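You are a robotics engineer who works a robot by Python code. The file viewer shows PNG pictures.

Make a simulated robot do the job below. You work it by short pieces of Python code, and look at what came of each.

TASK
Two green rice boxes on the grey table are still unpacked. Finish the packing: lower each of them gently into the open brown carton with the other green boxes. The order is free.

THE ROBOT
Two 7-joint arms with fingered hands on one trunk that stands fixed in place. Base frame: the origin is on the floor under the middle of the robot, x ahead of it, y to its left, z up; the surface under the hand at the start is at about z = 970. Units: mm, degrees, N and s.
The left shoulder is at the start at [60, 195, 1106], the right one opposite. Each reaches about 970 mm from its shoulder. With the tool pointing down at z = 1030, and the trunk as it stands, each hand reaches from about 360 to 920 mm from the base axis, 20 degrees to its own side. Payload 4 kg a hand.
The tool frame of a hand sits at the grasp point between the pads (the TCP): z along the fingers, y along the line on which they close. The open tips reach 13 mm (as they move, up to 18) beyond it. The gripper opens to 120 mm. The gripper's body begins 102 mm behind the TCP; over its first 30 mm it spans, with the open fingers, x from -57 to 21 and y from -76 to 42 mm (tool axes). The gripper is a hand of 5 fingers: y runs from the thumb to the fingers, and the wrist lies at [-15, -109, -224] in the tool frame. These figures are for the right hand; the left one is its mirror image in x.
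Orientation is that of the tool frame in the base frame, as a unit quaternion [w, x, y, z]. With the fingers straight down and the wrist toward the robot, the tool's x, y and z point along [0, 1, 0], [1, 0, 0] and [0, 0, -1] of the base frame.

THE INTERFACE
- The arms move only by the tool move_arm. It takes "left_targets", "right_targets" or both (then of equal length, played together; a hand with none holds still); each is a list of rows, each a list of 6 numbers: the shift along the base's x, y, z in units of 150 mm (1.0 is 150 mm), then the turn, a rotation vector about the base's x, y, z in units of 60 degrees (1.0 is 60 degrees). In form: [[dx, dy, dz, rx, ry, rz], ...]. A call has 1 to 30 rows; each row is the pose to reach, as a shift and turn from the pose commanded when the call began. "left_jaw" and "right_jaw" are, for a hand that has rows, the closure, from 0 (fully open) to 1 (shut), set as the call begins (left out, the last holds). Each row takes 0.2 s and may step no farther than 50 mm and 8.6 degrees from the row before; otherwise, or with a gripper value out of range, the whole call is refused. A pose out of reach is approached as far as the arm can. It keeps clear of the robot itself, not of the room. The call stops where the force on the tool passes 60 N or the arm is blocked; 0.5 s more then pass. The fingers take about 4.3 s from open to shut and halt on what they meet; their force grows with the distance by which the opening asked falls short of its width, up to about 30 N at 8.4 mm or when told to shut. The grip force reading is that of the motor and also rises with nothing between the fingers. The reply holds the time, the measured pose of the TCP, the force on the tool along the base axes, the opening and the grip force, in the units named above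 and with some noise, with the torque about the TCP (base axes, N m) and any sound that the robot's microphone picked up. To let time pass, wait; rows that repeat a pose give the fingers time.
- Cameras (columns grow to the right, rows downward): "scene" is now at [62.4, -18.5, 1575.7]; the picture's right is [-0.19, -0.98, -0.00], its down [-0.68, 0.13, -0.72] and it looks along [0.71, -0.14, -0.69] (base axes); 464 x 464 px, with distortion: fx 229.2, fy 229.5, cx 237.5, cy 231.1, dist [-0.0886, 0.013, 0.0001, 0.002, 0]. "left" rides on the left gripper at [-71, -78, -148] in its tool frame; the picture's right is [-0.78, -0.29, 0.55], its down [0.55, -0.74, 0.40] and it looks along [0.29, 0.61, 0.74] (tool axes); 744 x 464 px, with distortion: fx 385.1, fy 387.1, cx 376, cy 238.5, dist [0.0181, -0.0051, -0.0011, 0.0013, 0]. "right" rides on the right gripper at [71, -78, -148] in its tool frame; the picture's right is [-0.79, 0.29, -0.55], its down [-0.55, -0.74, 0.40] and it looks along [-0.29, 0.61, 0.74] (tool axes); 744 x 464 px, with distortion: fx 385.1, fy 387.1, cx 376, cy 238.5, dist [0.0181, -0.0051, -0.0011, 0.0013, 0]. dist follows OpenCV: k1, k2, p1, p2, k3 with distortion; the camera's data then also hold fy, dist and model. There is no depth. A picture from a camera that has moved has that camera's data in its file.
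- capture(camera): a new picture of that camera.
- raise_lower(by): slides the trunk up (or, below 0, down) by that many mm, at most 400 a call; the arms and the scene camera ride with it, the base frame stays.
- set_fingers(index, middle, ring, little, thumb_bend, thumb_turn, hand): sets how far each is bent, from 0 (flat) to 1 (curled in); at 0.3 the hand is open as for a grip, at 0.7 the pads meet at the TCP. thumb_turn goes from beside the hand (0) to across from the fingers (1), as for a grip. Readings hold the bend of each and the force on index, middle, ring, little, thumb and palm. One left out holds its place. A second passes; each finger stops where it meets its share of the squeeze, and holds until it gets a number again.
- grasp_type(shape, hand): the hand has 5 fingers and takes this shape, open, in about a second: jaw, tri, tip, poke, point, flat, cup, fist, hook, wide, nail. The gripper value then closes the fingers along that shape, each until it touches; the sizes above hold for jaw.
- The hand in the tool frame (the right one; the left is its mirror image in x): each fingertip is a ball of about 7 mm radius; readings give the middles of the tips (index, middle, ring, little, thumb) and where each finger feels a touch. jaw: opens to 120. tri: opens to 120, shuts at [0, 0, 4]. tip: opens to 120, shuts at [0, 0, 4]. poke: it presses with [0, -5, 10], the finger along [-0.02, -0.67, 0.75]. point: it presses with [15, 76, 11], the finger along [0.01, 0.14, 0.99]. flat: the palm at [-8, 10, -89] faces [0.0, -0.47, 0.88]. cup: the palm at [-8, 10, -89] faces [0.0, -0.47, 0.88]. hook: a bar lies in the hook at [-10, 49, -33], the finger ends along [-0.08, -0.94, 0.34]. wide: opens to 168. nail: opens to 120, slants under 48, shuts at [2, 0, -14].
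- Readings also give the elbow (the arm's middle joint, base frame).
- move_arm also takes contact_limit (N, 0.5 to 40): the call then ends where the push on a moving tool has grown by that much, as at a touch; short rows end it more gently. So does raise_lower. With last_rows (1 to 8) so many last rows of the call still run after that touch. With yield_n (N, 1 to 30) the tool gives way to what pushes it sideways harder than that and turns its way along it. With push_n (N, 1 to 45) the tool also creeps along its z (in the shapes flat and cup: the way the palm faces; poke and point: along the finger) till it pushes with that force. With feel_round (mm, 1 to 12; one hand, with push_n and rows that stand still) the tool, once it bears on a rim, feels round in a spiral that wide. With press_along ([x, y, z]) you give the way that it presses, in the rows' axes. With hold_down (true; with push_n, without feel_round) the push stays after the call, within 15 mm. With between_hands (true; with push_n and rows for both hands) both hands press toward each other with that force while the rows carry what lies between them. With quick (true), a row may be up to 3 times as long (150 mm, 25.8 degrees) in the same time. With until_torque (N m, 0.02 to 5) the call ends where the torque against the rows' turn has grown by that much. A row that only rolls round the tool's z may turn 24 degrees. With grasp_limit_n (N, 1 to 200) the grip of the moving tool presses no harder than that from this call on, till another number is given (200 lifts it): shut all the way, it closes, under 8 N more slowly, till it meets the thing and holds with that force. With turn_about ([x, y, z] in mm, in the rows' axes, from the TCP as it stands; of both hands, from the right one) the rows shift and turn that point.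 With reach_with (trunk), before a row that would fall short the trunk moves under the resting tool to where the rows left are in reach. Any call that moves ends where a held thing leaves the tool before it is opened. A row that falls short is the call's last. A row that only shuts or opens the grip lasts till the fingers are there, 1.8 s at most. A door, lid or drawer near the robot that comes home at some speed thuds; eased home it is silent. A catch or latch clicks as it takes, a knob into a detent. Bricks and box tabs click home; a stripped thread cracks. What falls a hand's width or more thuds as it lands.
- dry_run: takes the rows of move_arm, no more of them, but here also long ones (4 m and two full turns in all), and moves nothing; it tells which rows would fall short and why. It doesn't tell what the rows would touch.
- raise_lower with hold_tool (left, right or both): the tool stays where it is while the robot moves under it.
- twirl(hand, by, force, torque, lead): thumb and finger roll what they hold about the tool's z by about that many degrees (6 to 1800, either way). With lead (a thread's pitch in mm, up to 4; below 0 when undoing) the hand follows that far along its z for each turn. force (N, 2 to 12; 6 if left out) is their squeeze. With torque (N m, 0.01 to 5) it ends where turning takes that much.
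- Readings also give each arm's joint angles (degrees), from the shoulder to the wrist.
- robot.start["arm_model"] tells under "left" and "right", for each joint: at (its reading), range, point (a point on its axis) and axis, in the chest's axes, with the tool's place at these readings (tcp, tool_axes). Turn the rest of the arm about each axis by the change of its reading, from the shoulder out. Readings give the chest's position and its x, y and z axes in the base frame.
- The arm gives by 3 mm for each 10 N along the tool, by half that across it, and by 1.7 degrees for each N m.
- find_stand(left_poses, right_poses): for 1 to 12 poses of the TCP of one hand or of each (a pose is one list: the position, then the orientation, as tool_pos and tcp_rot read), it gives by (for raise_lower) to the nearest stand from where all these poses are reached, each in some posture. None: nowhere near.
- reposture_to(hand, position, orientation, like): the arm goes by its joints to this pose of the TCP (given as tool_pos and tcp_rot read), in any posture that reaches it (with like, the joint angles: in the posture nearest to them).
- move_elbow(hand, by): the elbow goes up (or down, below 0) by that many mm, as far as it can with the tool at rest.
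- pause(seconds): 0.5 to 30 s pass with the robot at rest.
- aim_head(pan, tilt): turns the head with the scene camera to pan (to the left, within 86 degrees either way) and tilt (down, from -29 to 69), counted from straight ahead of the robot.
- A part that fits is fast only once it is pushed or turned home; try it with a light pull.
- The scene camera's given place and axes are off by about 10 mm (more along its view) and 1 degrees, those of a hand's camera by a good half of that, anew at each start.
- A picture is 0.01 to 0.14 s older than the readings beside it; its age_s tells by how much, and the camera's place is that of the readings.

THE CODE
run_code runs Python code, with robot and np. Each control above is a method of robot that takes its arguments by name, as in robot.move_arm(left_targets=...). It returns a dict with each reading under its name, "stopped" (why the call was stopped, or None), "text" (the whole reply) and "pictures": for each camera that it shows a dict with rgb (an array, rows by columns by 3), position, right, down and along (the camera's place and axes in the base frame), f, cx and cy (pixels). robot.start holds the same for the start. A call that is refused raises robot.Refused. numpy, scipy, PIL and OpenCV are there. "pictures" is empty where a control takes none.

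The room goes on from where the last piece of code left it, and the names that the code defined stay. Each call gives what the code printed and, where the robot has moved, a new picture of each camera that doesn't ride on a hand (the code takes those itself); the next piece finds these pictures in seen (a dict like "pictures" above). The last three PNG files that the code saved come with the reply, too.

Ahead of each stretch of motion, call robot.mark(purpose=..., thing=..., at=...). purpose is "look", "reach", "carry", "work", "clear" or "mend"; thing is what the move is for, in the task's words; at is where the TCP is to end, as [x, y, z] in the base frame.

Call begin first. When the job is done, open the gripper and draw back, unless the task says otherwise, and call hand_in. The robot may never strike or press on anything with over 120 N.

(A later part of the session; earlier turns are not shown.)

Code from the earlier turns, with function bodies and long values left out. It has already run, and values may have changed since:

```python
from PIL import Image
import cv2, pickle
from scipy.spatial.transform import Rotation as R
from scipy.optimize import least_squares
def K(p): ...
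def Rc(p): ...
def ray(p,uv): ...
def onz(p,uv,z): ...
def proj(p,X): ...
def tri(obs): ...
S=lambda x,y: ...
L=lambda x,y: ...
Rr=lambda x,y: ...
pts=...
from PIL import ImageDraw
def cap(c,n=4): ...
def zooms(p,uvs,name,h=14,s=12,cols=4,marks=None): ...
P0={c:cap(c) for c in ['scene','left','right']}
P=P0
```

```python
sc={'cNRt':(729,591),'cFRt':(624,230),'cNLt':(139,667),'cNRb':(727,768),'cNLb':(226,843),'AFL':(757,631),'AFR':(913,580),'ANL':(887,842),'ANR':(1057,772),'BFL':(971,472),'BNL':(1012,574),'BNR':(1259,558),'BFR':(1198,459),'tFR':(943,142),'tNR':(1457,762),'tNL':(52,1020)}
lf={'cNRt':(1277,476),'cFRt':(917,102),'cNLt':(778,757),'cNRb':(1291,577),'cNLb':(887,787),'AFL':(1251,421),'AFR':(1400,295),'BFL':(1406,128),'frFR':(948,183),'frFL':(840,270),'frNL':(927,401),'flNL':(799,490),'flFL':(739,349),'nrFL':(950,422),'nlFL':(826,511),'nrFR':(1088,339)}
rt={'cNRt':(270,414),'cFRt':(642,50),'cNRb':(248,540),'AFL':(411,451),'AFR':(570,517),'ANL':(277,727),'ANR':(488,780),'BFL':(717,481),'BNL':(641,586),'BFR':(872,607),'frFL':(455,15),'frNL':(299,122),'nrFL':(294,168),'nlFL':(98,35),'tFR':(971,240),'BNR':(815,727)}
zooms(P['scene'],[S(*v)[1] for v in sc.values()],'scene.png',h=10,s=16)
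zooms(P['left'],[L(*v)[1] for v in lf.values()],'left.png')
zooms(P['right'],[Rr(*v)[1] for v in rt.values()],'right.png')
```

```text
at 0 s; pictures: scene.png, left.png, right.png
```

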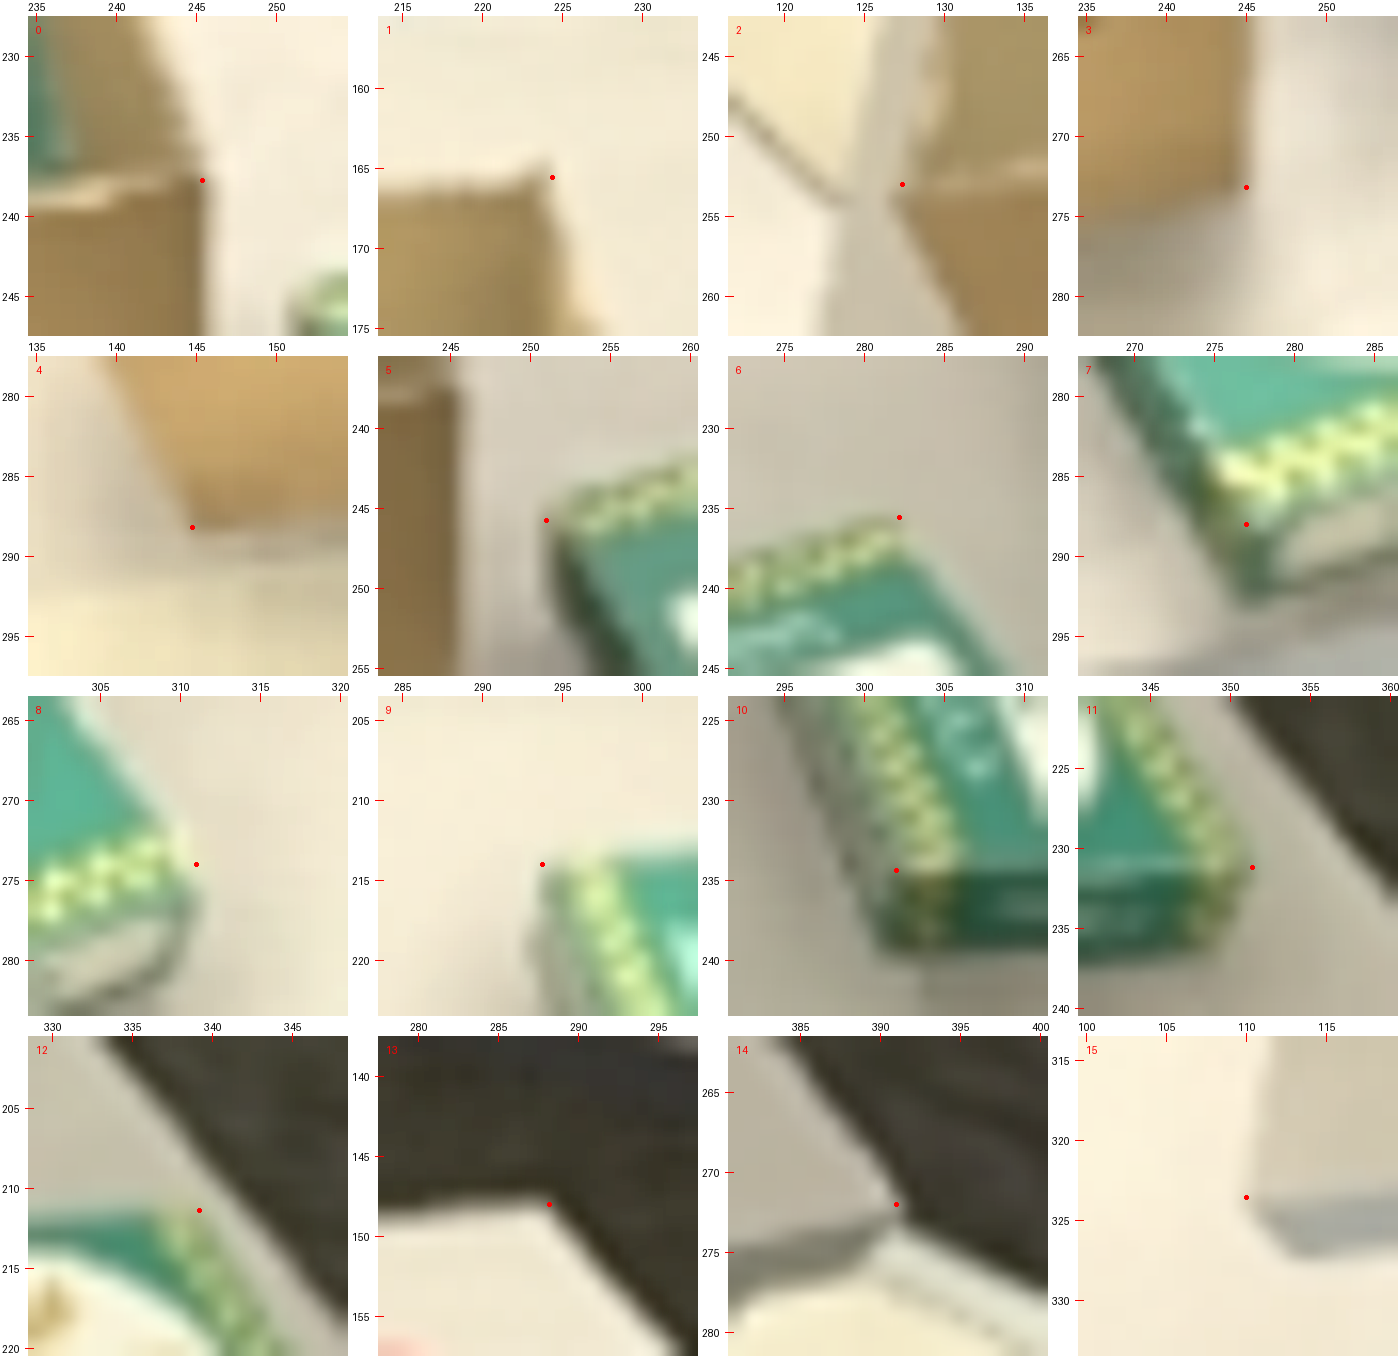

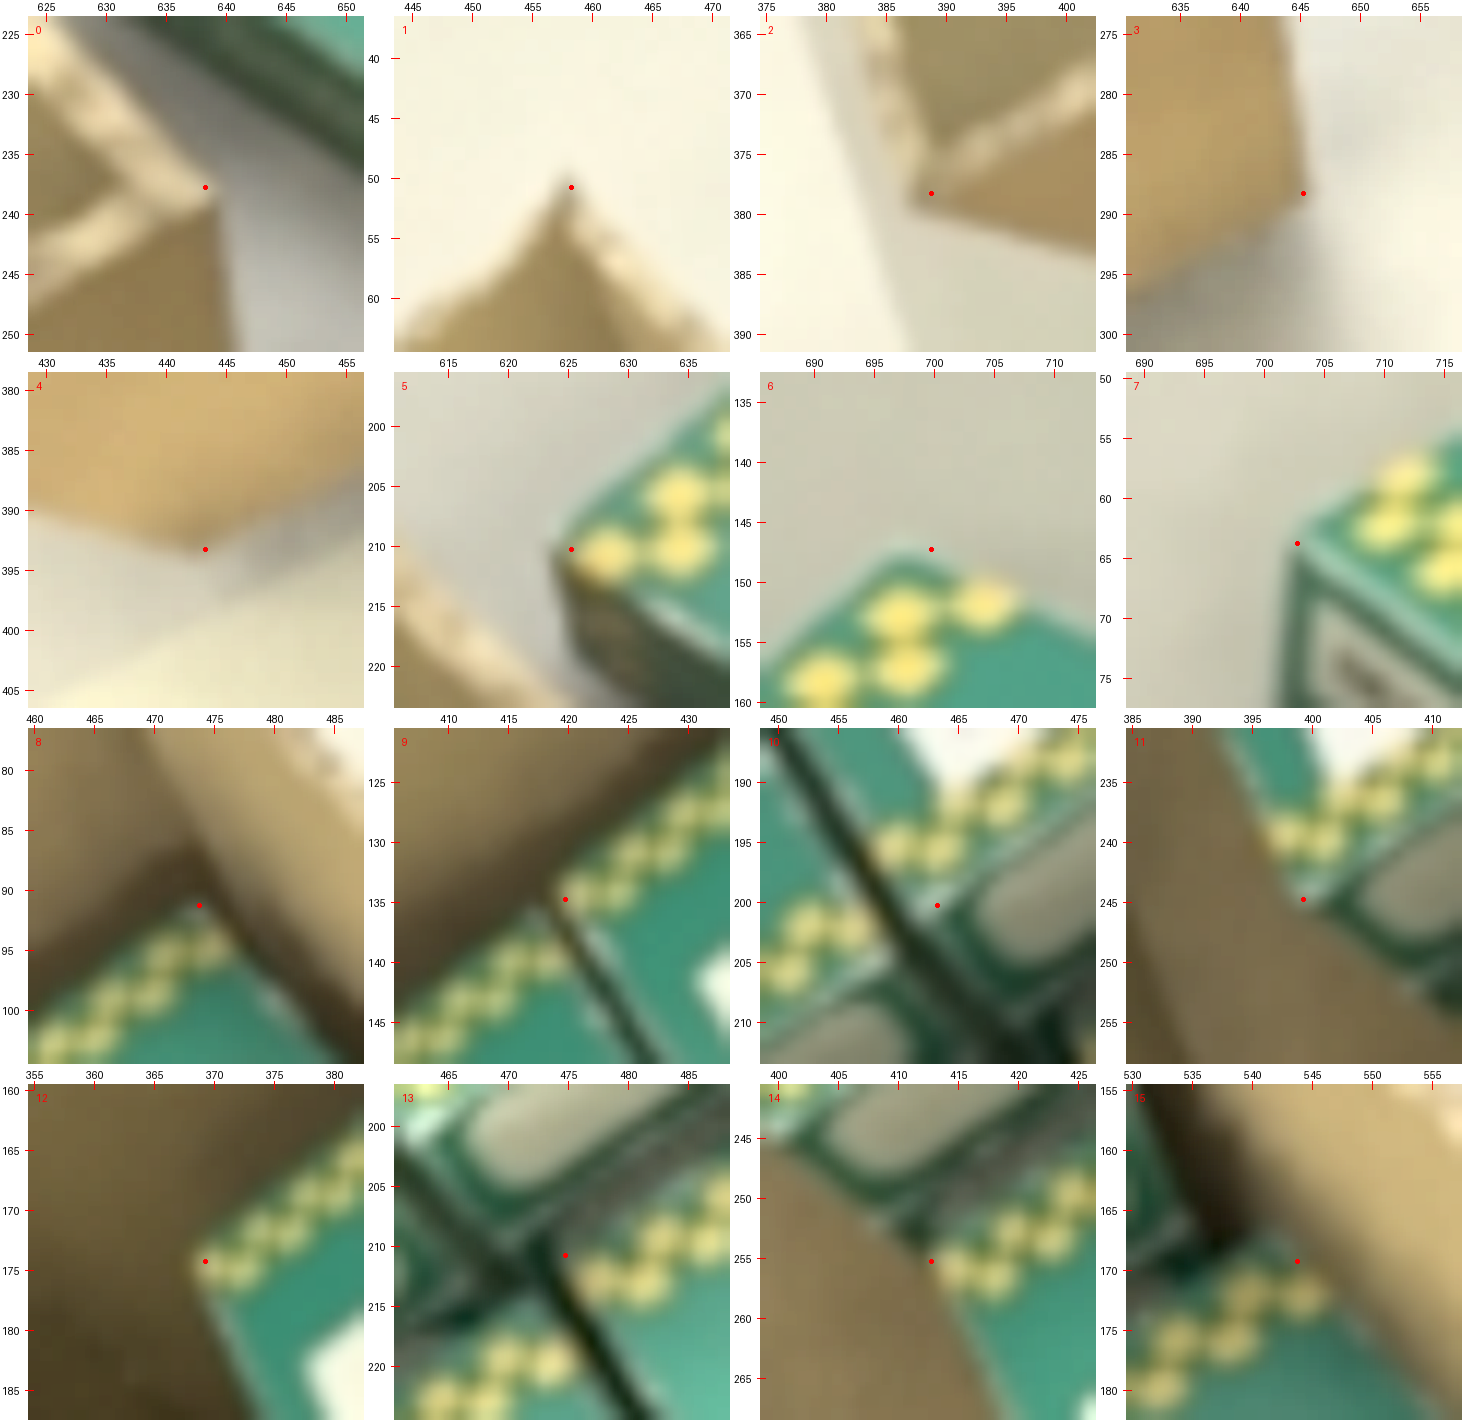

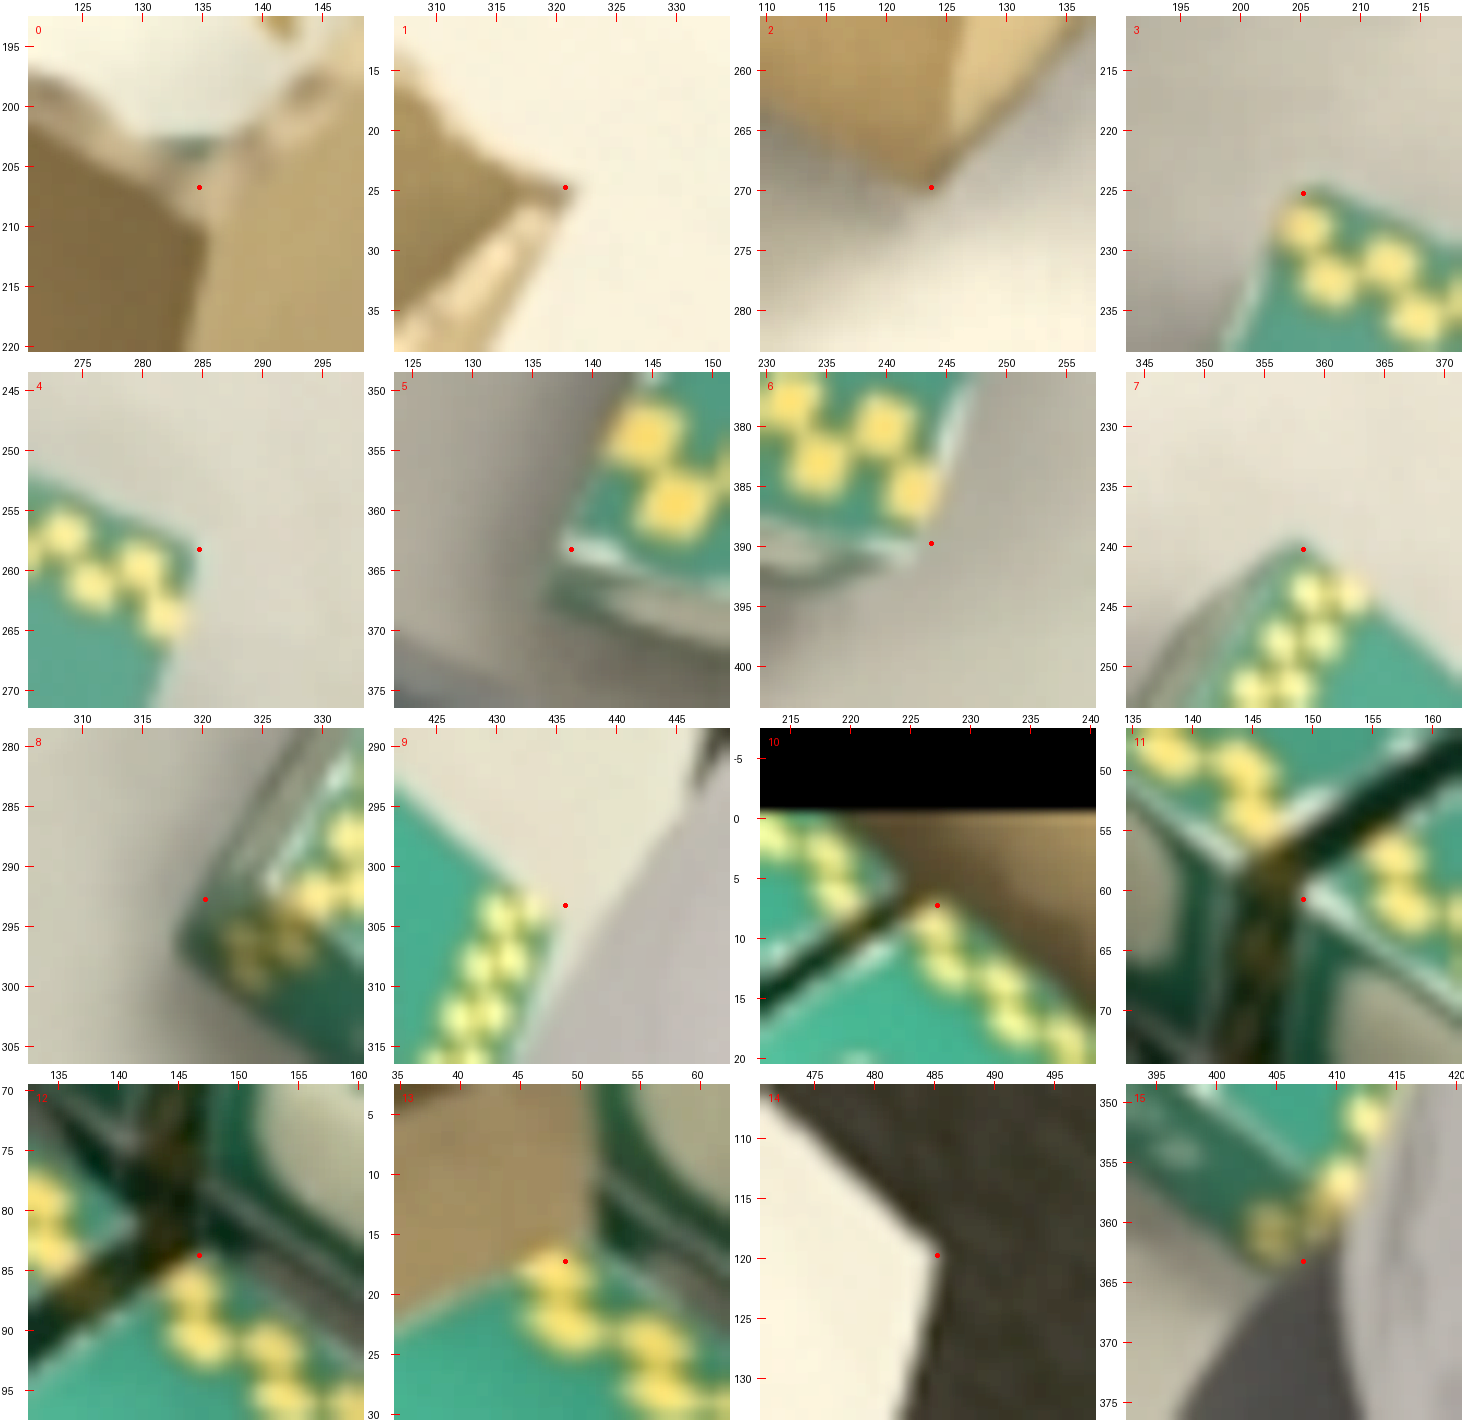

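```python
obs=[]
def add(cam,p,d,s=0.7):
    for k,uv in d.items(): obs.append((cam,p,k,np.array(uv,float),s))
add('scene',P0['scene'],{'cNRb':(245.1,273.3),'cNLb':(144.6,288.6),'AFL':(251.2,244.3),'AFR':(282,235.5),'ANL':(277,288.1),'ANR':(311.5,274.8),'BFL':(294.3,213.4),'BNL':(301.8,234.3),'BNR':(351.4,230.8),'BFR':(339.2,211),'tFR':(288.2,148),'tNR':(391.6,272.2),'tNL':(109.6,324.3),'ANLb':(276.7,293.2),'BNLb':(300.8,239.9),'BNRb':(349,236.5)},0.5)
add('scene',P0['scene'],{'cNRt':(245.9,237.7),'cFRt':(224,164.4),'cNLt':(126.6,254),'frFR':S(619,320)[1],'frFL':S(474,337)[1],'frNL':S(487,474)[1],'flNL':S(311,497)[1],'flFL':S(325,355)[1],'nrFL':S(503,513)[1],'nlFL':S(325,540)[1]},1)
add('left',P0['left'],{'cNRb':(645.6,288.6),'cNLb':(442.6,394.2),'AFL':(623.4,209.9),'AFR':(698.3,146.2),'BNL':(702.3,62.7),'frFR':(474,90.6),'frFL':(418.4,134),'frNL':(462,201.6),'flNL':(399,245.3),'flFL':(367.8,173),'nrFL':(473.8,210.8),'nlFL':(412,254.6),'nrFR':(542,166.5)})
add('left',P0['left'],{'cNRt':(639.5,238.4),'cFRt':(458,49.5),'cNLt':(386.7,379.6)},1)
add('right',P0['right'],{'cNRb':(123.7,270.7),'AFL':(204.5,223.7),'AFR':(285,257.5),'ANL':(137,363.8),'ANR':(242.5,391.2),'BFL':(358,239.2),'BNL':(324.3,291.8),'BFR':(435.7,304),'BNLb':(317.5,297),'frFL':(227.2,6.3),'frNL':(148.5,60.2),'nrFL':(147,83.3),'nlFL':(49.6,15.6),'tFR':(485.6,119.2)})
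add('right',P0['right'],{'cNRt':(135.5,210.6),'cFRt':(322,24.6)},1)
# fingertips
FT={}
for h in ['left','right']:
    q=robot.start[h+'_tcp_rot'];Rt=R.from_quat([*q[1:],q[0]])
    for i,x in enumerate(Rt.apply(robot.start[h+'_fingertips'])+robot.start[h+'_tool_pos']): FT[h+str(i)]=x
f6=lambda x0,y0,x,y:((x0+x/2)/3-.5,(y0+y/2)/3-.5)
add('left',P0['left'],{'left0':f6(700,450,778,418),'left1':f6(700,450,637,521),'left2':f6(700,450,471,591)},1.5)
add('right',P0['right'],{'right0':f6(1050,450,263,412),'right1':f6(1050,450,397,516),'right2':f6(1050,450,558,583)},1.5)
add('scene',P0['scene'],{'left0':f6(200,150,586,577),'left4':f6(200,150,528,798),'right0':f6(200,150,1513,678),'right1':f6(200,150,1556,673),'right2':f6(200,150,1604,657),'right4':f6(200,150,1737,882)},1.5)
names=['zt','W','Lb','H','Ax','Ay','Aa','Bx','By','Ba','cx','cy','ca','cW','cL','cH','z1','z2']
v0=[970,120,190,30,515,-243,10,690,-480,100,500,-120,0,320,440,160,1020,1050]
free={'tFR':[1369,-595],'tNR':[400,-600],'tNL':[400,260],'fr':[820,-60],'fl':[820,70],'nr':[620,-60],'nl':[620,70]}
def rot2(a): a=np.radians(a);return np.array([[np.cos(a),-np.sin(a)],[np.sin(a),np.cos(a)]])
def model(x):
    m=dict(zip(names,x[18:18+len(names)]));fr=dict(zip(free,x[18+len(names):].reshape(-1,2)))
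    X=dict(FT)
    def box(n,c,a,zt):
        for k,(sx,sy) in {'FL':(1,1),'FR':(1,-1),'NL':(-1,1),'NR':(-1,-1)}.items():
            if n=='B': off=rot2(a-90)@[sx*m['W']/2,sy*m['Lb']/2]
            else: off=rot2(a)@[sx*m['Lb']/2,sy*m['W']/2]
            X[n+k]=np.r_[c+off,zt];X[n+k+'b']=np.r_[c+off,zt-m['H']]
    box('A',np.array([m['Ax'],m['Ay']]),m['Aa'],m['zt']+m['H'])
    box('B',np.array([m['Bx'],m['By']]),m['Ba'],m['zt']+m['H'])
    for n in ['fr','fl']: box(n,fr[n],m['ca'],m['z2'])
    for n in ['nr','nl']: box(n,fr[n],m['ca'],m['z1'])
    for k,(a,b) in {'NR':(0,0),'FR':(1,0),'NL':(0,1),'FL':(1,1)}.items():
        c=np.array([m['cx'],m['cy']])+rot2(m['ca'])@[a*m['cL'],b*m['cW']]
        X['c'+k+'b']=np.r_[c,m['zt']];X['c'+k+'t']=np.r_[c,m['zt']+m['cH']]
    for k in ['tFR','tNR','tNL']: X[k]=np.r_[fr[k],m['zt']]
    return m,fr,X
ci={'scene':0,'left':1,'right':2}
def corr(cam,p,x=None):
    x=XS if x is None else x
    e=x[6*ci[cam]:6*ci[cam]+6];M=Rc(p);q=dict(p)
    q['position']=p['position']+M@e[:3];M=M@R.from_rotvec(np.radians(e[3:])).as_matrix()
    q['right'],q['down'],q['along']=M.T;return q
def res(x):
    m,fr,X=model(x);r=[];cache={}
    for cam,p,k,uv,s in obs:
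        if id(p) not in cache: cache[id(p)]=corr(cam,p,x)
        r+=list((proj(cache[id(p)],X[k])[0]-uv)/s)
    r+=list(x[:6]/[8,8,12,.8,.8,.8])+list(x[6:12]/[4,4,6,.5,.5,.5])+list(x[12:18]/[4,4,6,.5,.5,.5])+[(m['zt']-ZT[0])/ZT[1]]
    return np.array(r)
ZT=(970,6)
x0=np.r_[np.zeros(18),v0,np.ravel(list(free.values()))]
def fit(x0):
    global XS,M,FR,XX
    s=least_squares(res,x0,loss='soft_l1',f_scale=2);XS=s.x
    sd=np.sqrt(np.diag(np.linalg.inv(s.jac.T@s.jac)))
    M,FR,XX=model(XS)
    print(XS[:18].reshape(3,6));print({k:(round(v,1),round(e,1)) for (k,v),e in zip(M.items(),sd[18:])});print(FR)
    r=res(XS)
    for i,o in enumerate(obs):
        if np.abs(r[2*i:2*i+2]).max()>2: print(o[0],o[2],r[2*i:2*i+2]*o[4])
np.set_printoptions(legacy='1.25')
fit(x0)
```

```text
[[-0.1 -4.9 -6.9  0.4 -0.8  0.2]
 [-0.7  2.3  1.7  0.3  0.2  0.6]
 [-0.5  0.4 -2.4  0.  -0.2 -0.6]]
{'zt': (972.2, 4.5), 'W': (120.5, 1.0), 'Lb': (189.2, 1.5), 'H': (29.1, 1.4), 'Ax': (510.4, 2.8), 'Ay': (-236.4, 1.5), 'Aa': (10.9, 0.3), 'Bx': (655.1, 3.9), 'By': (-455.8, 2.9), 'Ba': (83.2, 0.4), 'cx': (495.0, 2.6), 'cy': (-117.6, 1.1), 'ca': (-0.6, 0.3), 'cW': (322.0, 2.4), 'cL': (434.5, 4.6), 'cH': (166.2, 2.0), 'z1': (1034.6, 5.0), 'z2': (1068.7, 4.6)}
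{'tFR': array([1399.7, -593. ]), 'tNR': array([ 400.1, -598.4]), 'tNL': array([394.3, 295.7]), 'fr': array([806.5, -48.4]), 'fl': array([807.2,  76.3]), 'nr': array([612.2, -52.7]), 'nl': array([610.2,  74.1])}
left BNL [63.5 48.1]
right BNL [ 1.2 -1.6]
at 0 s; pictures: none, as the robot has not moved
```

```python
obs=[(c,p,('BFL' if (c=='left' and k=='BNL') else k),uv,s) for c,p,k,uv,s in obs]
fit(XS)
R0=R.from_matrix(np.array([[0,1,0],[1,0,0],[0,0,-1.]]).T)
def ori(yaw,tilt=0): return R.from_euler('z',yaw,degrees=True)*R.from_euler('y',tilt,degrees=True)*R0
def q2R(q): return R.from_quat([*q[1:],q[0]])
def R2q(r): q=r.as_quat();return [q[3],*q[:3]]
cmd=[np.array(robot.start['right_tool_pos'],float),q2R(robot.start['right_tcp_rot'])]
def row(p,r,c=None):
    c=c or cmd
    return [*((np.array(p)-c[0])/150),*(np.degrees((r*c[1].inv()).as_rotvec())/60)]
wp=[((655,-456,1090),ori(-6.8)),((655,-456,990),ori(-6.8)),((655,-456,1100),ori(-6.8)),((630,-280,1200),ori(50)),((612,-25,1200),ori(89.4)),((612,-25,1053),ori(89.4)),((612,-25,1068),ori(89.4,13)),((612,-50,1068),ori(89.4,13)),((612,-30,1190),ori(89.4)),((510,-236,1190),ori(100.9)),((510,-236,990),ori(100.9)),((510,-236,1200),ori(100.9)),((612,95,1200),ori(89.4)),((612,95,1053),ori(89.4)),((612,95,1200),ori(89.4))]
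r=robot.dry_run(right_targets=[row(*w) for w in wp]);print(r['text'])
```

```text
[[-1.  -5.5 -6.9  0.3 -0.7  0.3]
 [-0.4  2.1  2.7  0.2  0.1  0.4]
 [-0.1  0.2 -1.7 -0.  -0.2 -0.5]]
{'zt': (972.4, 4.5), 'W': (120.8, 1.0), 'Lb': (190.1, 1.5), 'H': (28.4, 1.3), 'Ax': (511.2, 2.7), 'Ay': (-236.0, 1.5), 'Aa': (10.9, 0.3), 'Bx': (653.7, 3.9), 'By': (-455.7, 2.9), 'Ba': (83.7, 0.4), 'cx': (495.9, 2.5), 'cy': (-117.4, 1.0), 'ca': (-0.5, 0.3), 'cW': (321.6, 2.4), 'cL': (435.3, 4.6), 'cH': (165.5, 1.9), 'z1': (1033.1, 4.9), 'z2': (1066.3, 4.5)}
{'tFR': array([1395.7, -592.7]), 'tNR': array([ 399.1, -597.5]), 'tNL': array([394.9, 296.3]), 'fr': array([809.9, -47.5]), 'fl': array([810.1,  77.8]), 'nr': array([613.9, -52.2]), 'nl': array([611.9,  75. ])}
every row is in reach
right fingertips at the last pose, as now bent (base frame): [[606.0, 162.0, 1195.0], [623.0, 162.0, 1195.0], [640.0, 163.0, 1200.0], [655.0, 164.0, 1218.0], [610.0, 28.0, 1197.0]]
at 0 s; pictures: scene
```

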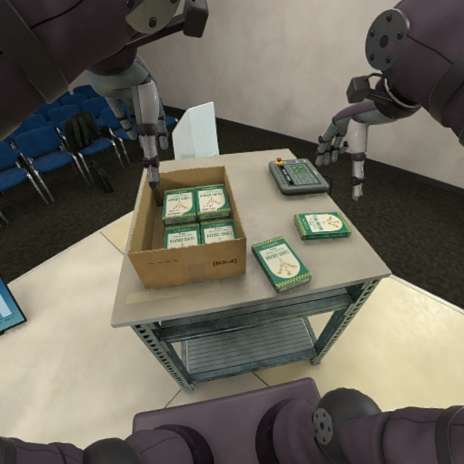

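```python
from scipy.interpolate import PchipInterpolator
def plan(wps,step=36,astep=7,n=None,c=None):
    c=c or cmd
    A=np.array([np.zeros(6)]+[row(p,r,c) for p,r in wps])
    d=np.diff(A,axis=0)
    s=np.r_[0,np.cumsum(np.maximum(np.maximum(np.linalg.norm(d[:,:3],axis=1)*150/step,np.linalg.norm(d[:,3:],axis=1)*60/astep),1e-3))]
    f=PchipInterpolator(s,A)
    for m in ([n] if n else range(2,31)):
        k=np.arange(m);ramp=min(3,m/2)
        v=np.minimum(1,np.minimum((k+1)/(ramp+1),(m-k)/(ramp+1)))
        rows=f(np.cumsum(v)/v.sum()*s[-1]);dd=np.diff(np.vstack([np.zeros(6),rows]),axis=0)
        if np.linalg.norm(dd[:,:3],axis=1).max()*150<=min(49,step*1.1) and np.linalg.norm(dd[:,3:],axis=1).max()*60<=min(8.4,astep*1.1): break
    return rows
def show(r):
    print('stopped',r['stopped'])
    print('\n'.join(l for l in r['text'].split('\n') if not l.startswith(('left_','chest axes','head','trunk'))))
def go(wps,step=36,astep=7,n=None,hold=0,**kw):
    global last
    rows=plan(wps,step,astep,n).tolist();rows+=[rows[-1]]*hold
    last=robot.move_arm(right_targets=rows,**kw)
    if last['stopped']: cmd[:]=[np.array(last['right_tool_pos'],float),q2R(last['right_tcp_rot'])]
    else: cmd[:]=[np.array(wps[-1][0],float),wps[-1][1]]
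    show(last);return last
def overlay(cam,p,name,s=2,boxes=('A','B','nr','nl','fr','fl')):
    q=corr(cam,p);im=Image.fromarray(p['rgb']).resize((p['rgb'].shape[1]*s,p['rgb'].shape[0]*s),Image.LANCZOS);d=ImageDraw.Draw(im)
    ks=[b+k for b in boxes for k in ['FL','FR','NR','NL']]+[k for k in XX if k[0]=='c' and k[-1]=='t']
    for k in ks:
        v=XX[k]-q['position']
        if v@q['along']<0.55*np.linalg.norm(v): continue
        u=(proj(q,XX[k])[0]+.5)*s;d.ellipse([u[0]-3,u[1]-3,u[0]+3,u[1]+3],outline='red');d.text((u[0]+4,u[1]),k,fill='red')
    im.save(name)
robot.mark(purpose='reach',thing='first green rice box',at=[654,-456,992])
show(robot.grasp_type(shape='wide',hand='right'))
go([((654,-453,1085),ori(-6.3))],step=40,right_jaw=0.1)
P1=cap('right');overlay('right',P1,'right.png')
```

```text
stopped None
time: 0.9
right_tool_pos: [405.2, -274.5, 1363.0]
right_tcp_rot: [0.0, 0.706, 0.708, -0.001]
right_ft_force: [-0.3, 0.2, 0.4]
right_ft_torque: [0.01, -0.01, -0.03]
right_finger_gap: 167.4
right_grasp_force: 0.0
right_shape: wide
right_bend: [0.18, 0.19, 0.18, 0.07, 0.0, 0.99]
right_finger forces: [0.1, 0.0, 0.1, 0.0, 0.0, 0.0]
right_fingertips: [[5.8, 91.5, -12.2], [-10.1, 89.4, -12.2], [-27.9, 89.6, -14.5], [-46.0, 89.8, -33.8], [-0.5, -90.0, -15.3]]
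right_joint angles: [13.0, -22.4, 27.3, 97.2, -16.0, 70.6, 9.7]
right_elbow: [-35.2, -273.9, 1438.8]
chest position: [-0.1, 0.7, 1110.8]
stopped None
time: 4.9
right_tool_pos: [652.4, -452.2, 1084.7]
right_tcp_rot: [0.0, 0.746, 0.666, 0.001]
right_ft_force: [-0.4, 0.5, 0.4]
right_ft_torque: [0.01, -0.03, -0.01]
right_finger_gap: 151.1
right_grasp_force: 0.1
right_shape: wide
right_bend: [0.22, 0.23, 0.22, 0.14, 0.05, 1.0]
right_finger forces: [0.1, 0.0, 0.1, 0.0, 0.1, 0.0]
right_fingertips: [[5.6, 83.5, -5.1], [-10.8, 82.3, -4.4], [-28.2, 84.3, -10.7], [-44.8, 84.3, -28.2], [-0.4, -82.9, -7.7]]
right_joint angles: [23.5, 19.1, 12.8, 88.9, -28.5, 33.1, 5.3]
right_elbow: [202.4, -352.2, 1387.5]
right joints allow a turn about the tool's z of: [130.0, -80.0]
chest position: [2.8, -0.6, 1110.3]
at 5 s; pictures: scene, right.png
```

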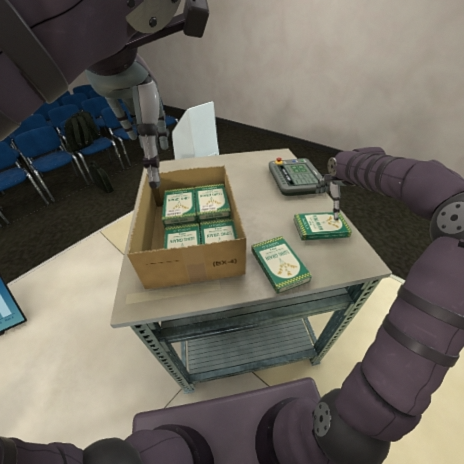

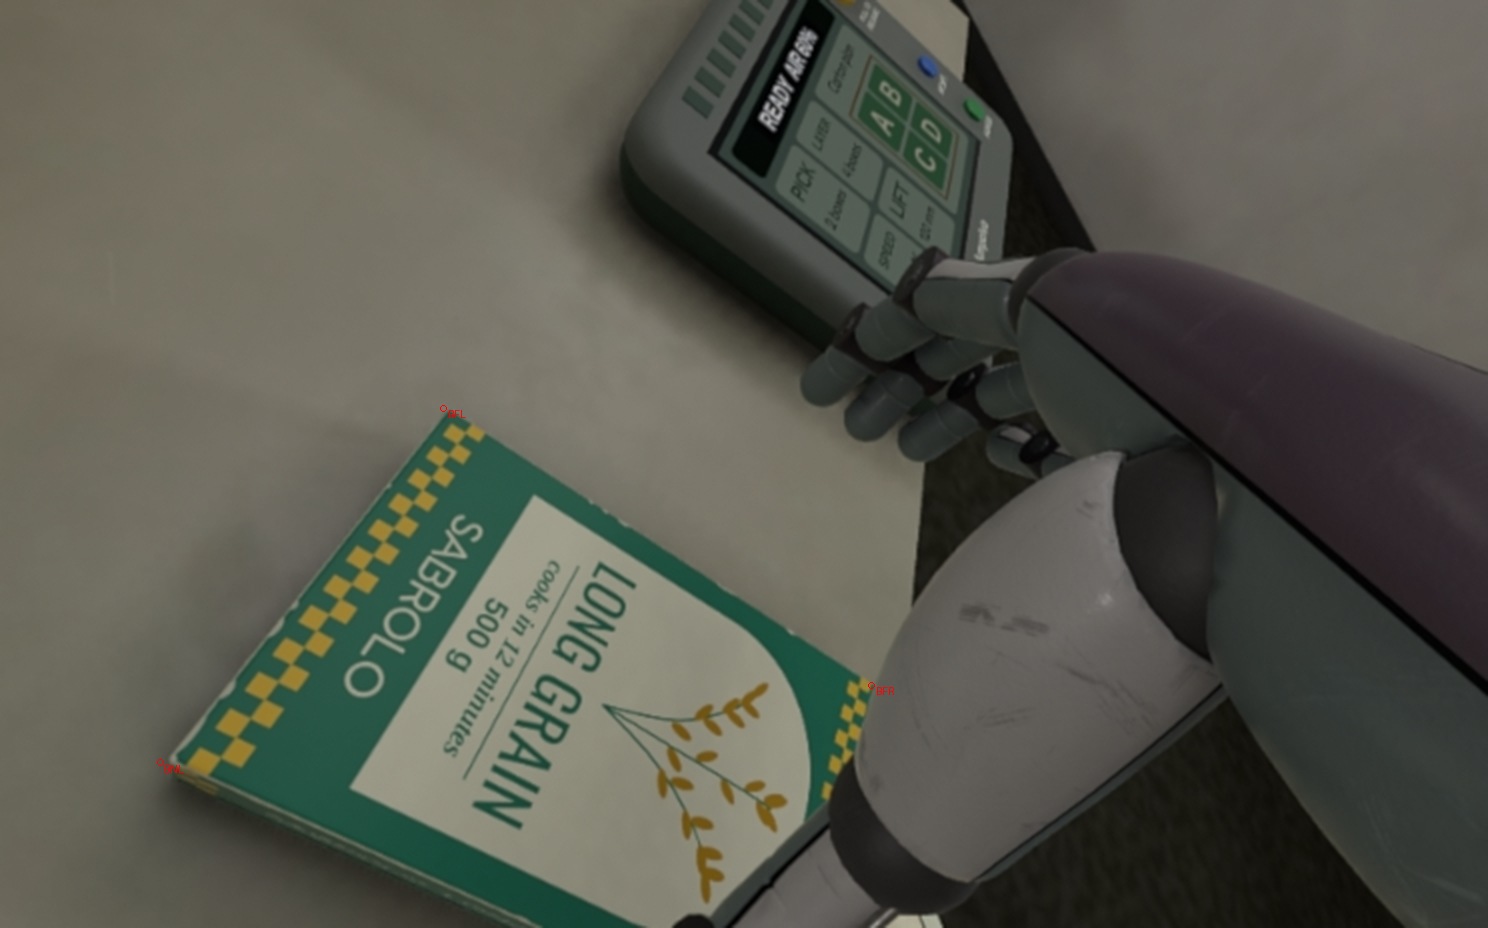

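```python
h2=lambda x,y:((x+.5)/2-.5,(y+.5)/2-.5)
add('right',P1,{'BFL':h2(452,408),'BNL':h2(167,760),'tFR':h2(969,15)},1)
add('right',P1,{'BFR':h2(877,683)},2)
fit(XS)
r=robot.dry_run(right_targets=[row(*w) for w in wp[1:]]);print(r['text'])
zooms(P1,[h2(452,408),h2(167,760),h2(969,15),h2(877,683)],'right.png')
```

```text
[[-1.6 -4.9 -6.8  0.4 -0.7  0.3]
 [-0.6  2.5  2.8  0.3  0.2  0.3]
 [-0.9  0.2 -1.9 -0.  -0.  -0.5]]
{'zt': (972.7, 2.7), 'W': (121.1, 0.7), 'Lb': (190.2, 0.9), 'H': (28.2, 1.3), 'Ax': (511.8, 1.6), 'Ay': (-236.8, 1.0), 'Aa': (10.8, 0.2), 'Bx': (654.4, 1.6), 'By': (-457.2, 1.1), 'Ba': (83.5, 0.3), 'cx': (496.4, 1.8), 'cy': (-118.1, 0.9), 'ca': (-0.5, 0.2), 'cW': (321.5, 1.6), 'cL': (436.3, 3.4), 'cH': (165.2, 1.7), 'z1': (1032.5, 3.6), 'z2': (1066.3, 3.4)}
{'tFR': array([1401.4, -595.6]), 'tNR': array([ 399.3, -598.5]), 'tNL': array([395.4, 295.3]), 'fr': array([810.9, -48.5]), 'fl': array([810.9,  76.8]), 'nr': array([615.1, -53.1]), 'nl': array([612.9,  74.1])}
every row is in reach
right fingertips at the last pose, as now bent (base frame): [[606.0, 178.0, 1205.0], [623.0, 177.0, 1205.0], [640.0, 179.0, 1210.0], [657.0, 179.0, 1228.0], [610.0, 12.0, 1207.0]]
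at 5 s; pictures: scene, right.png
```

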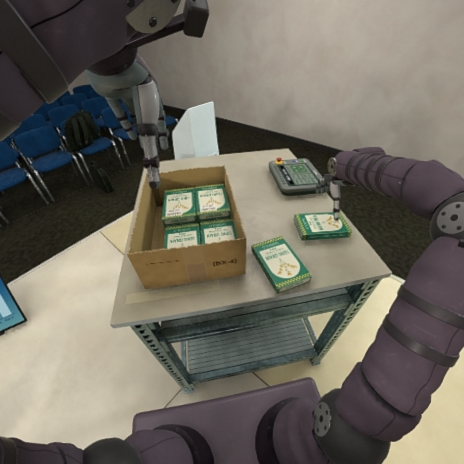

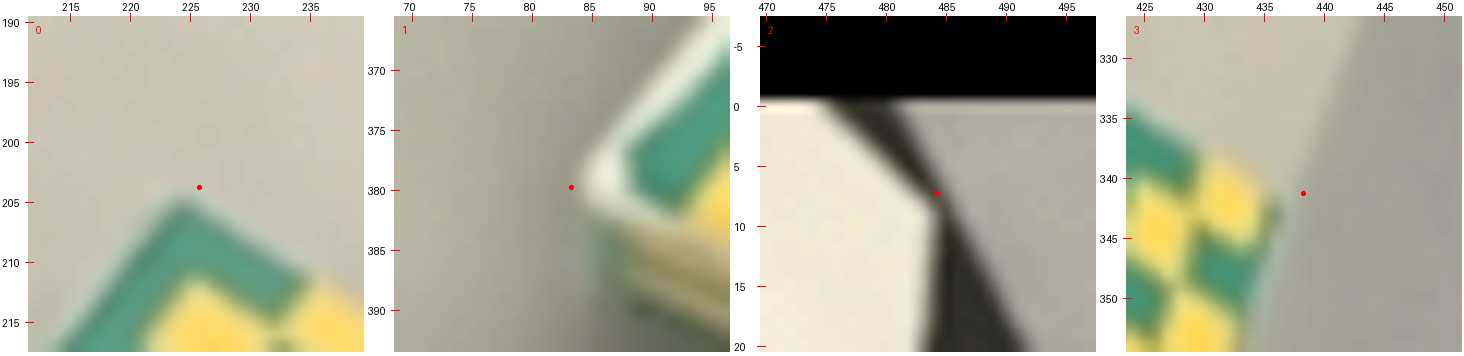

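```python
robot.mark(purpose='reach',thing='first green rice box',at=[655,-453,989])
r=go([((655.5,-453.5,989),ori(-6.5))],step=25,right_jaw=0.15)
if not r['stopped']:
    r=robot.move_arm(right_targets=[[0]*6],right_jaw=1,grasp_limit_n=18);show(r)
P2=cap('right');overlay('right',P2,'right.png')
```

```text
stopped None
time: 6.7
right_tool_pos: [657.9, -453.7, 996.8]
right_tcp_rot: [0.015, 0.745, 0.666, 0.014]
right_ft_force: [3.4, -0.8, 12.7]
right_ft_torque: [-0.25, -0.97, 0.02]
right_finger_gap: 145.2
right_grasp_force: 0.0
right_shape: wide
right_bend: [0.22, 0.23, 0.24, 0.19, 0.07, 1.0]
right_finger forces: [4.6, 6.9, 1.7, 0.1, 0.0, 0.0]
right_fingertips: [[5.9, 82.3, -4.2], [-10.8, 82.2, -4.6], [-27.8, 79.1, -7.4], [-43.9, 80.0, -25.8], [0.1, -78.1, -5.2]]
right_touch: [[5.5, 78.8, 0.7], [-12.2, 80.9, 0.9], [-31.6, 83.3, -0.2], -, -]
right_joint angles: [21.7, 23.7, 5.5, 96.8, -33.3, 17.2, 9.8]
right_elbow: [224.0, -357.4, 1372.7]
right joints allow a turn about the tool's z of: [140.0, -90.0]
chest position: [2.3, -0.1, 1110.4]
stopped None
time: 11.9
right_tool_pos: [658.1, -453.4, 999.7]
right_tcp_rot: [0.017, 0.745, 0.667, 0.016]
right_ft_force: [7.0, -1.4, 12.4]
right_mean force: [5.57, -0.99, 12.67]
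right_ft_torque: [-0.17, -0.98, 0.01]
right_finger_gap: 137.4
right_grasp_force: 5.3
right_shape: wide
right_bend: [0.24, 0.23, 0.25, 0.27, 0.39, 0.98]
right_finger forces: [6.2, 7.8, 0.3, 0.1, 0.1, 0.1]
right_fingertips: [[5.7, 81.0, -2.3], [-11.2, 81.5, -3.0], [-28.6, 76.8, -5.5], [-43.9, 71.4, -19.1], [0.2, -66.5, 1.0]]
right_touch: [[6.5, 77.2, 0.9], [-11.6, 78.2, 1.0], -, -, -]
right_joint angles: [21.7, 23.6, 5.5, 96.8, -33.3, 17.0, 9.8]
right_elbow: [223.4, -358.9, 1373.0]
right joints allow a turn about the tool's z of: [140.0, -90.0]
chest position: [2.5, -0.4, 1110.5]
at 12 s; pictures: scene, right.png
```

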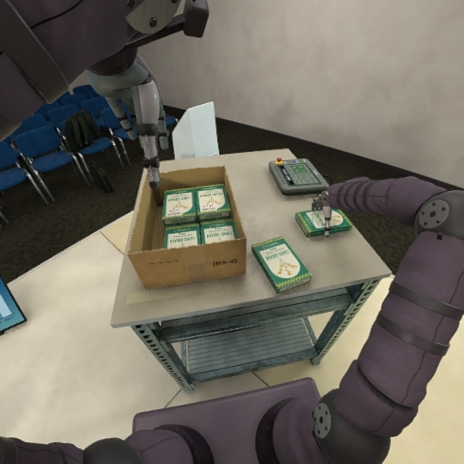

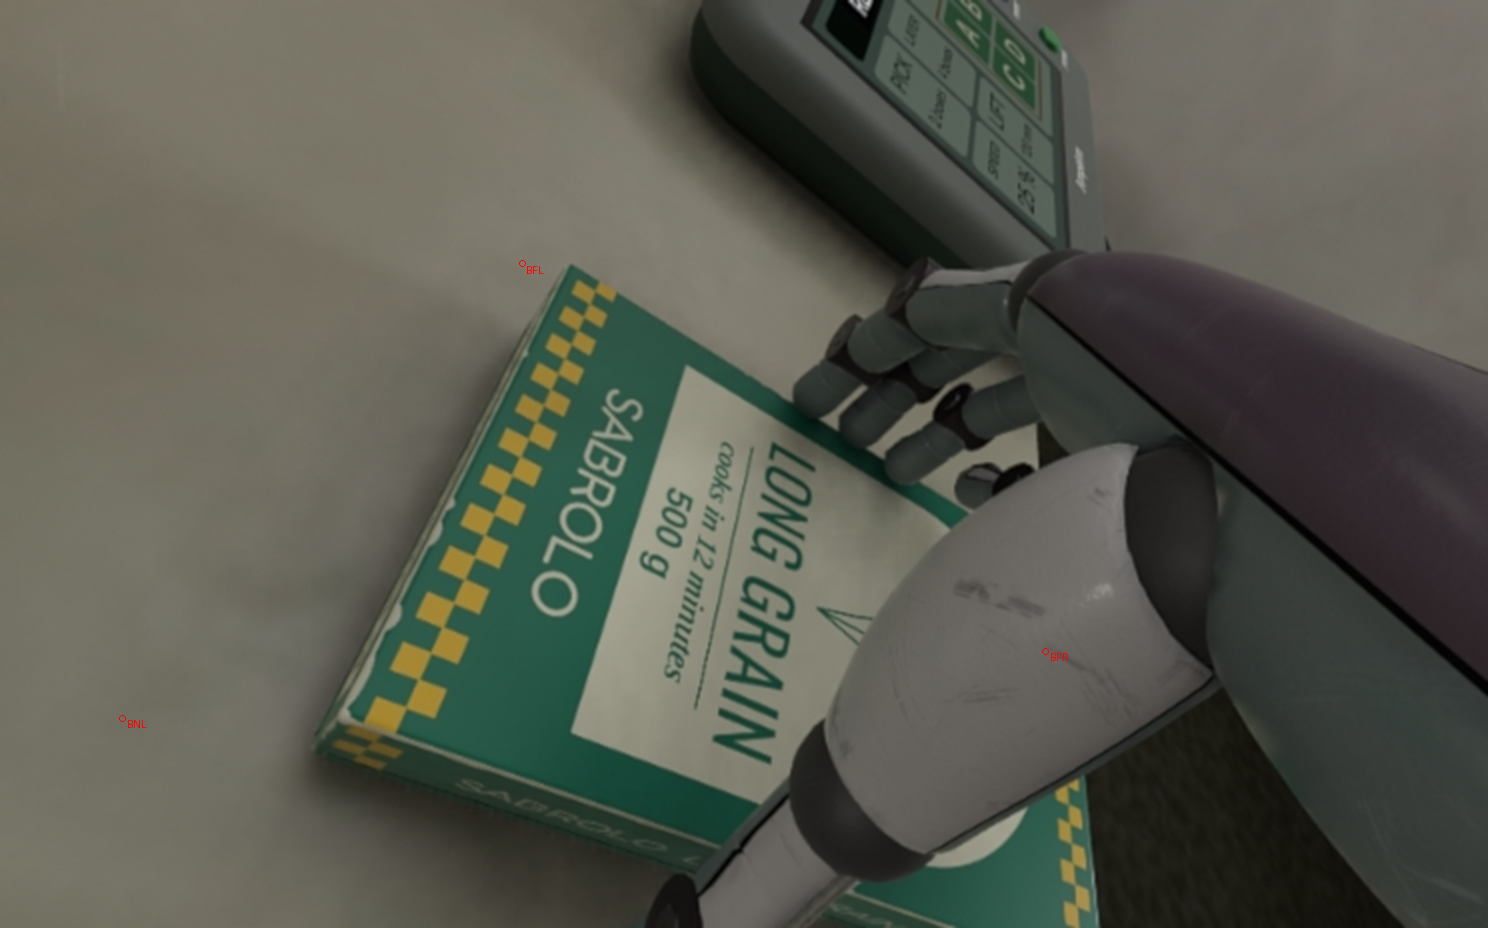

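```python
q=corr('right',P2)
for z in [998,1001,1004]:
    a=onz(q,h2(571,263),z);b=onz(q,h2(336,718),z);c=onz(q,h2(690,846),z);d=onz(q,h2(1085,775),z);e=onz(q,h2(1100,925),z);f=onz(q,h2(965,511),z)
    print(z,a,b,c,d,e,f,np.linalg.norm(a-b),np.degrees(np.arctan2(*(a-b)[1::-1])),np.degrees(np.arctan2(*(b-c)[1::-1])),np.degrees(np.arctan2(*(a-f)[1::-1])))
Rt=q2R(r['right_tcp_rot']);print(Rt.apply(r['right_fingertips'])+r['right_tool_pos'])
S2=cap('scene');overlay('scene',S2,'scene.png',s=5)
Image.open('scene.png').crop((500,600,2000,1700)).save('scene.png')
```

```text
998 [ 738.2 -379.7  998. ] [ 615.2 -381.4  998. ] [ 615.5 -451.5  998. ] [ 672.  -577.3  998. ] [ 632.7 -578.5  998. ] [ 740.9 -525.4  998. ] 122.93286416310953 0.7924917271056311 90.21917389290637 91.0654868579361
1001 [ 734.9 -379.6 1001. ] [ 614.5 -381.2 1001. ] [ 614.8 -449.9 1001. ] [ 670.2 -573.1 1001. ] [ 631.6 -574.2 1001. ] [ 737.6 -522.3 1001. ] 120.41231524450225 0.7924917271056288 90.21917389290634 91.06548685793611
1004 [ 731.7 -379.4 1004. ] [ 613.8 -381.1 1004. ] [ 614.1 -448.3 1004. ] [ 668.3 -568.9 1004. ] [ 630.5 -570.  1004. ] [ 734.3 -519.1 1004. ] 117.89176632589499 0.7924917271056541 90.2191738929064 91.06548685793612
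[[ 739.  -456.6 1005.8]
 [ 737.6 -473.5 1006.5]
 [ 730.9 -490.3 1008.7]
 [ 723.3 -504.8 1022.1]
 [ 592.1 -445.9  995.6]]
at 14 s; pictures: scene.png
```

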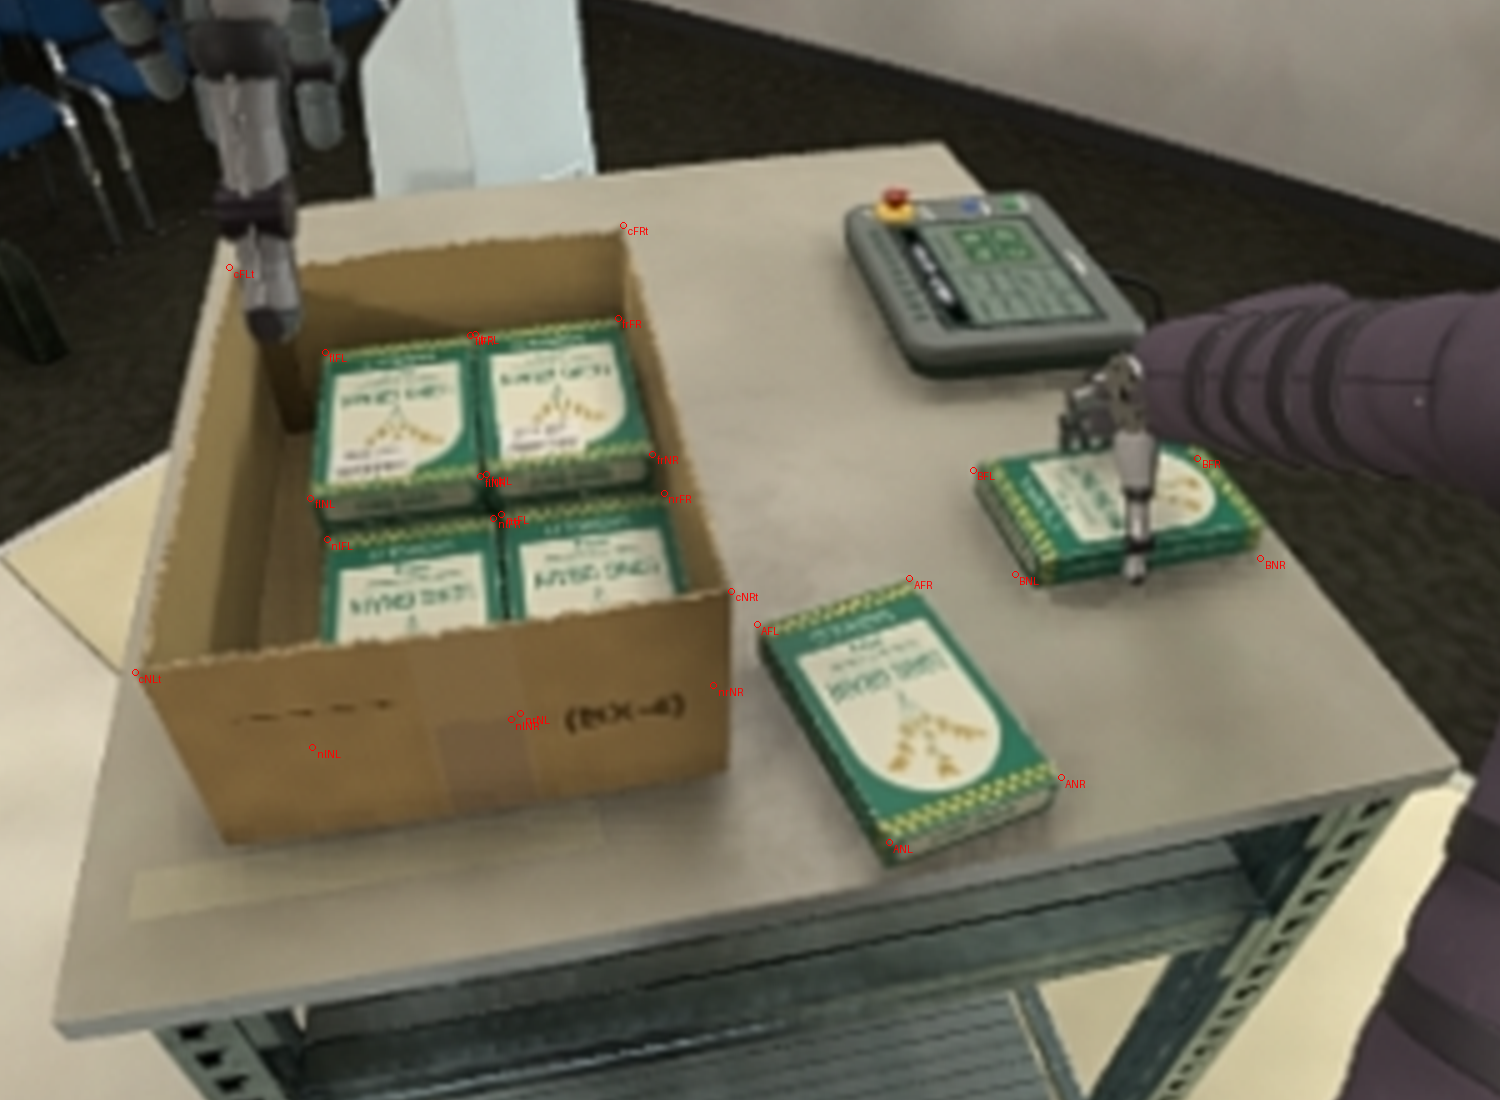

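```python
robot.mark(purpose='mend',thing='first green rice box',at=[676,-472,988])
r=go([((657,-454,1010),ori(-6)),((675,-471,1012),ori(0.4)),((677,-472.5,988),ori(0.7))],step=11,astep=3,right_jaw=0.1)
P3=cap('right');Image.fromarray(P3['rgb']).resize((1488,928),Image.LANCZOS).save('right.png')
```

```text
stopped None
time: 17.0
right_tool_pos: [676.7, -471.6, 987.7]
right_tcp_rot: [-0.002, 0.703, 0.711, 0.001]
right_ft_force: [0.3, -0.5, -0.4]
right_ft_torque: [0.0, -0.02, -0.02]
right_finger_gap: 151.8
right_grasp_force: 0.1
right_shape: wide
right_bend: [0.22, 0.23, 0.22, 0.18, 0.05, 1.0]
right_finger forces: [0.0, 0.0, 0.0, 0.0, 0.0, 0.1]
right_fingertips: [[6.2, 83.0, -4.5], [-11.7, 83.4, -6.1], [-27.8, 83.1, -9.8], [-43.8, 80.5, -24.9], [0.4, -83.4, -8.5]]
right_joint angles: [32.8, 30.1, 19.2, 85.2, -27.9, 27.1, -6.2]
right_elbow: [239.3, -390.5, 1339.9]
right joints allow a turn about the tool's z of: [130.0, -70.0]
chest position: [1.1, -1.1, 1110.3]
at 17 s; pictures: scene, right.png
```

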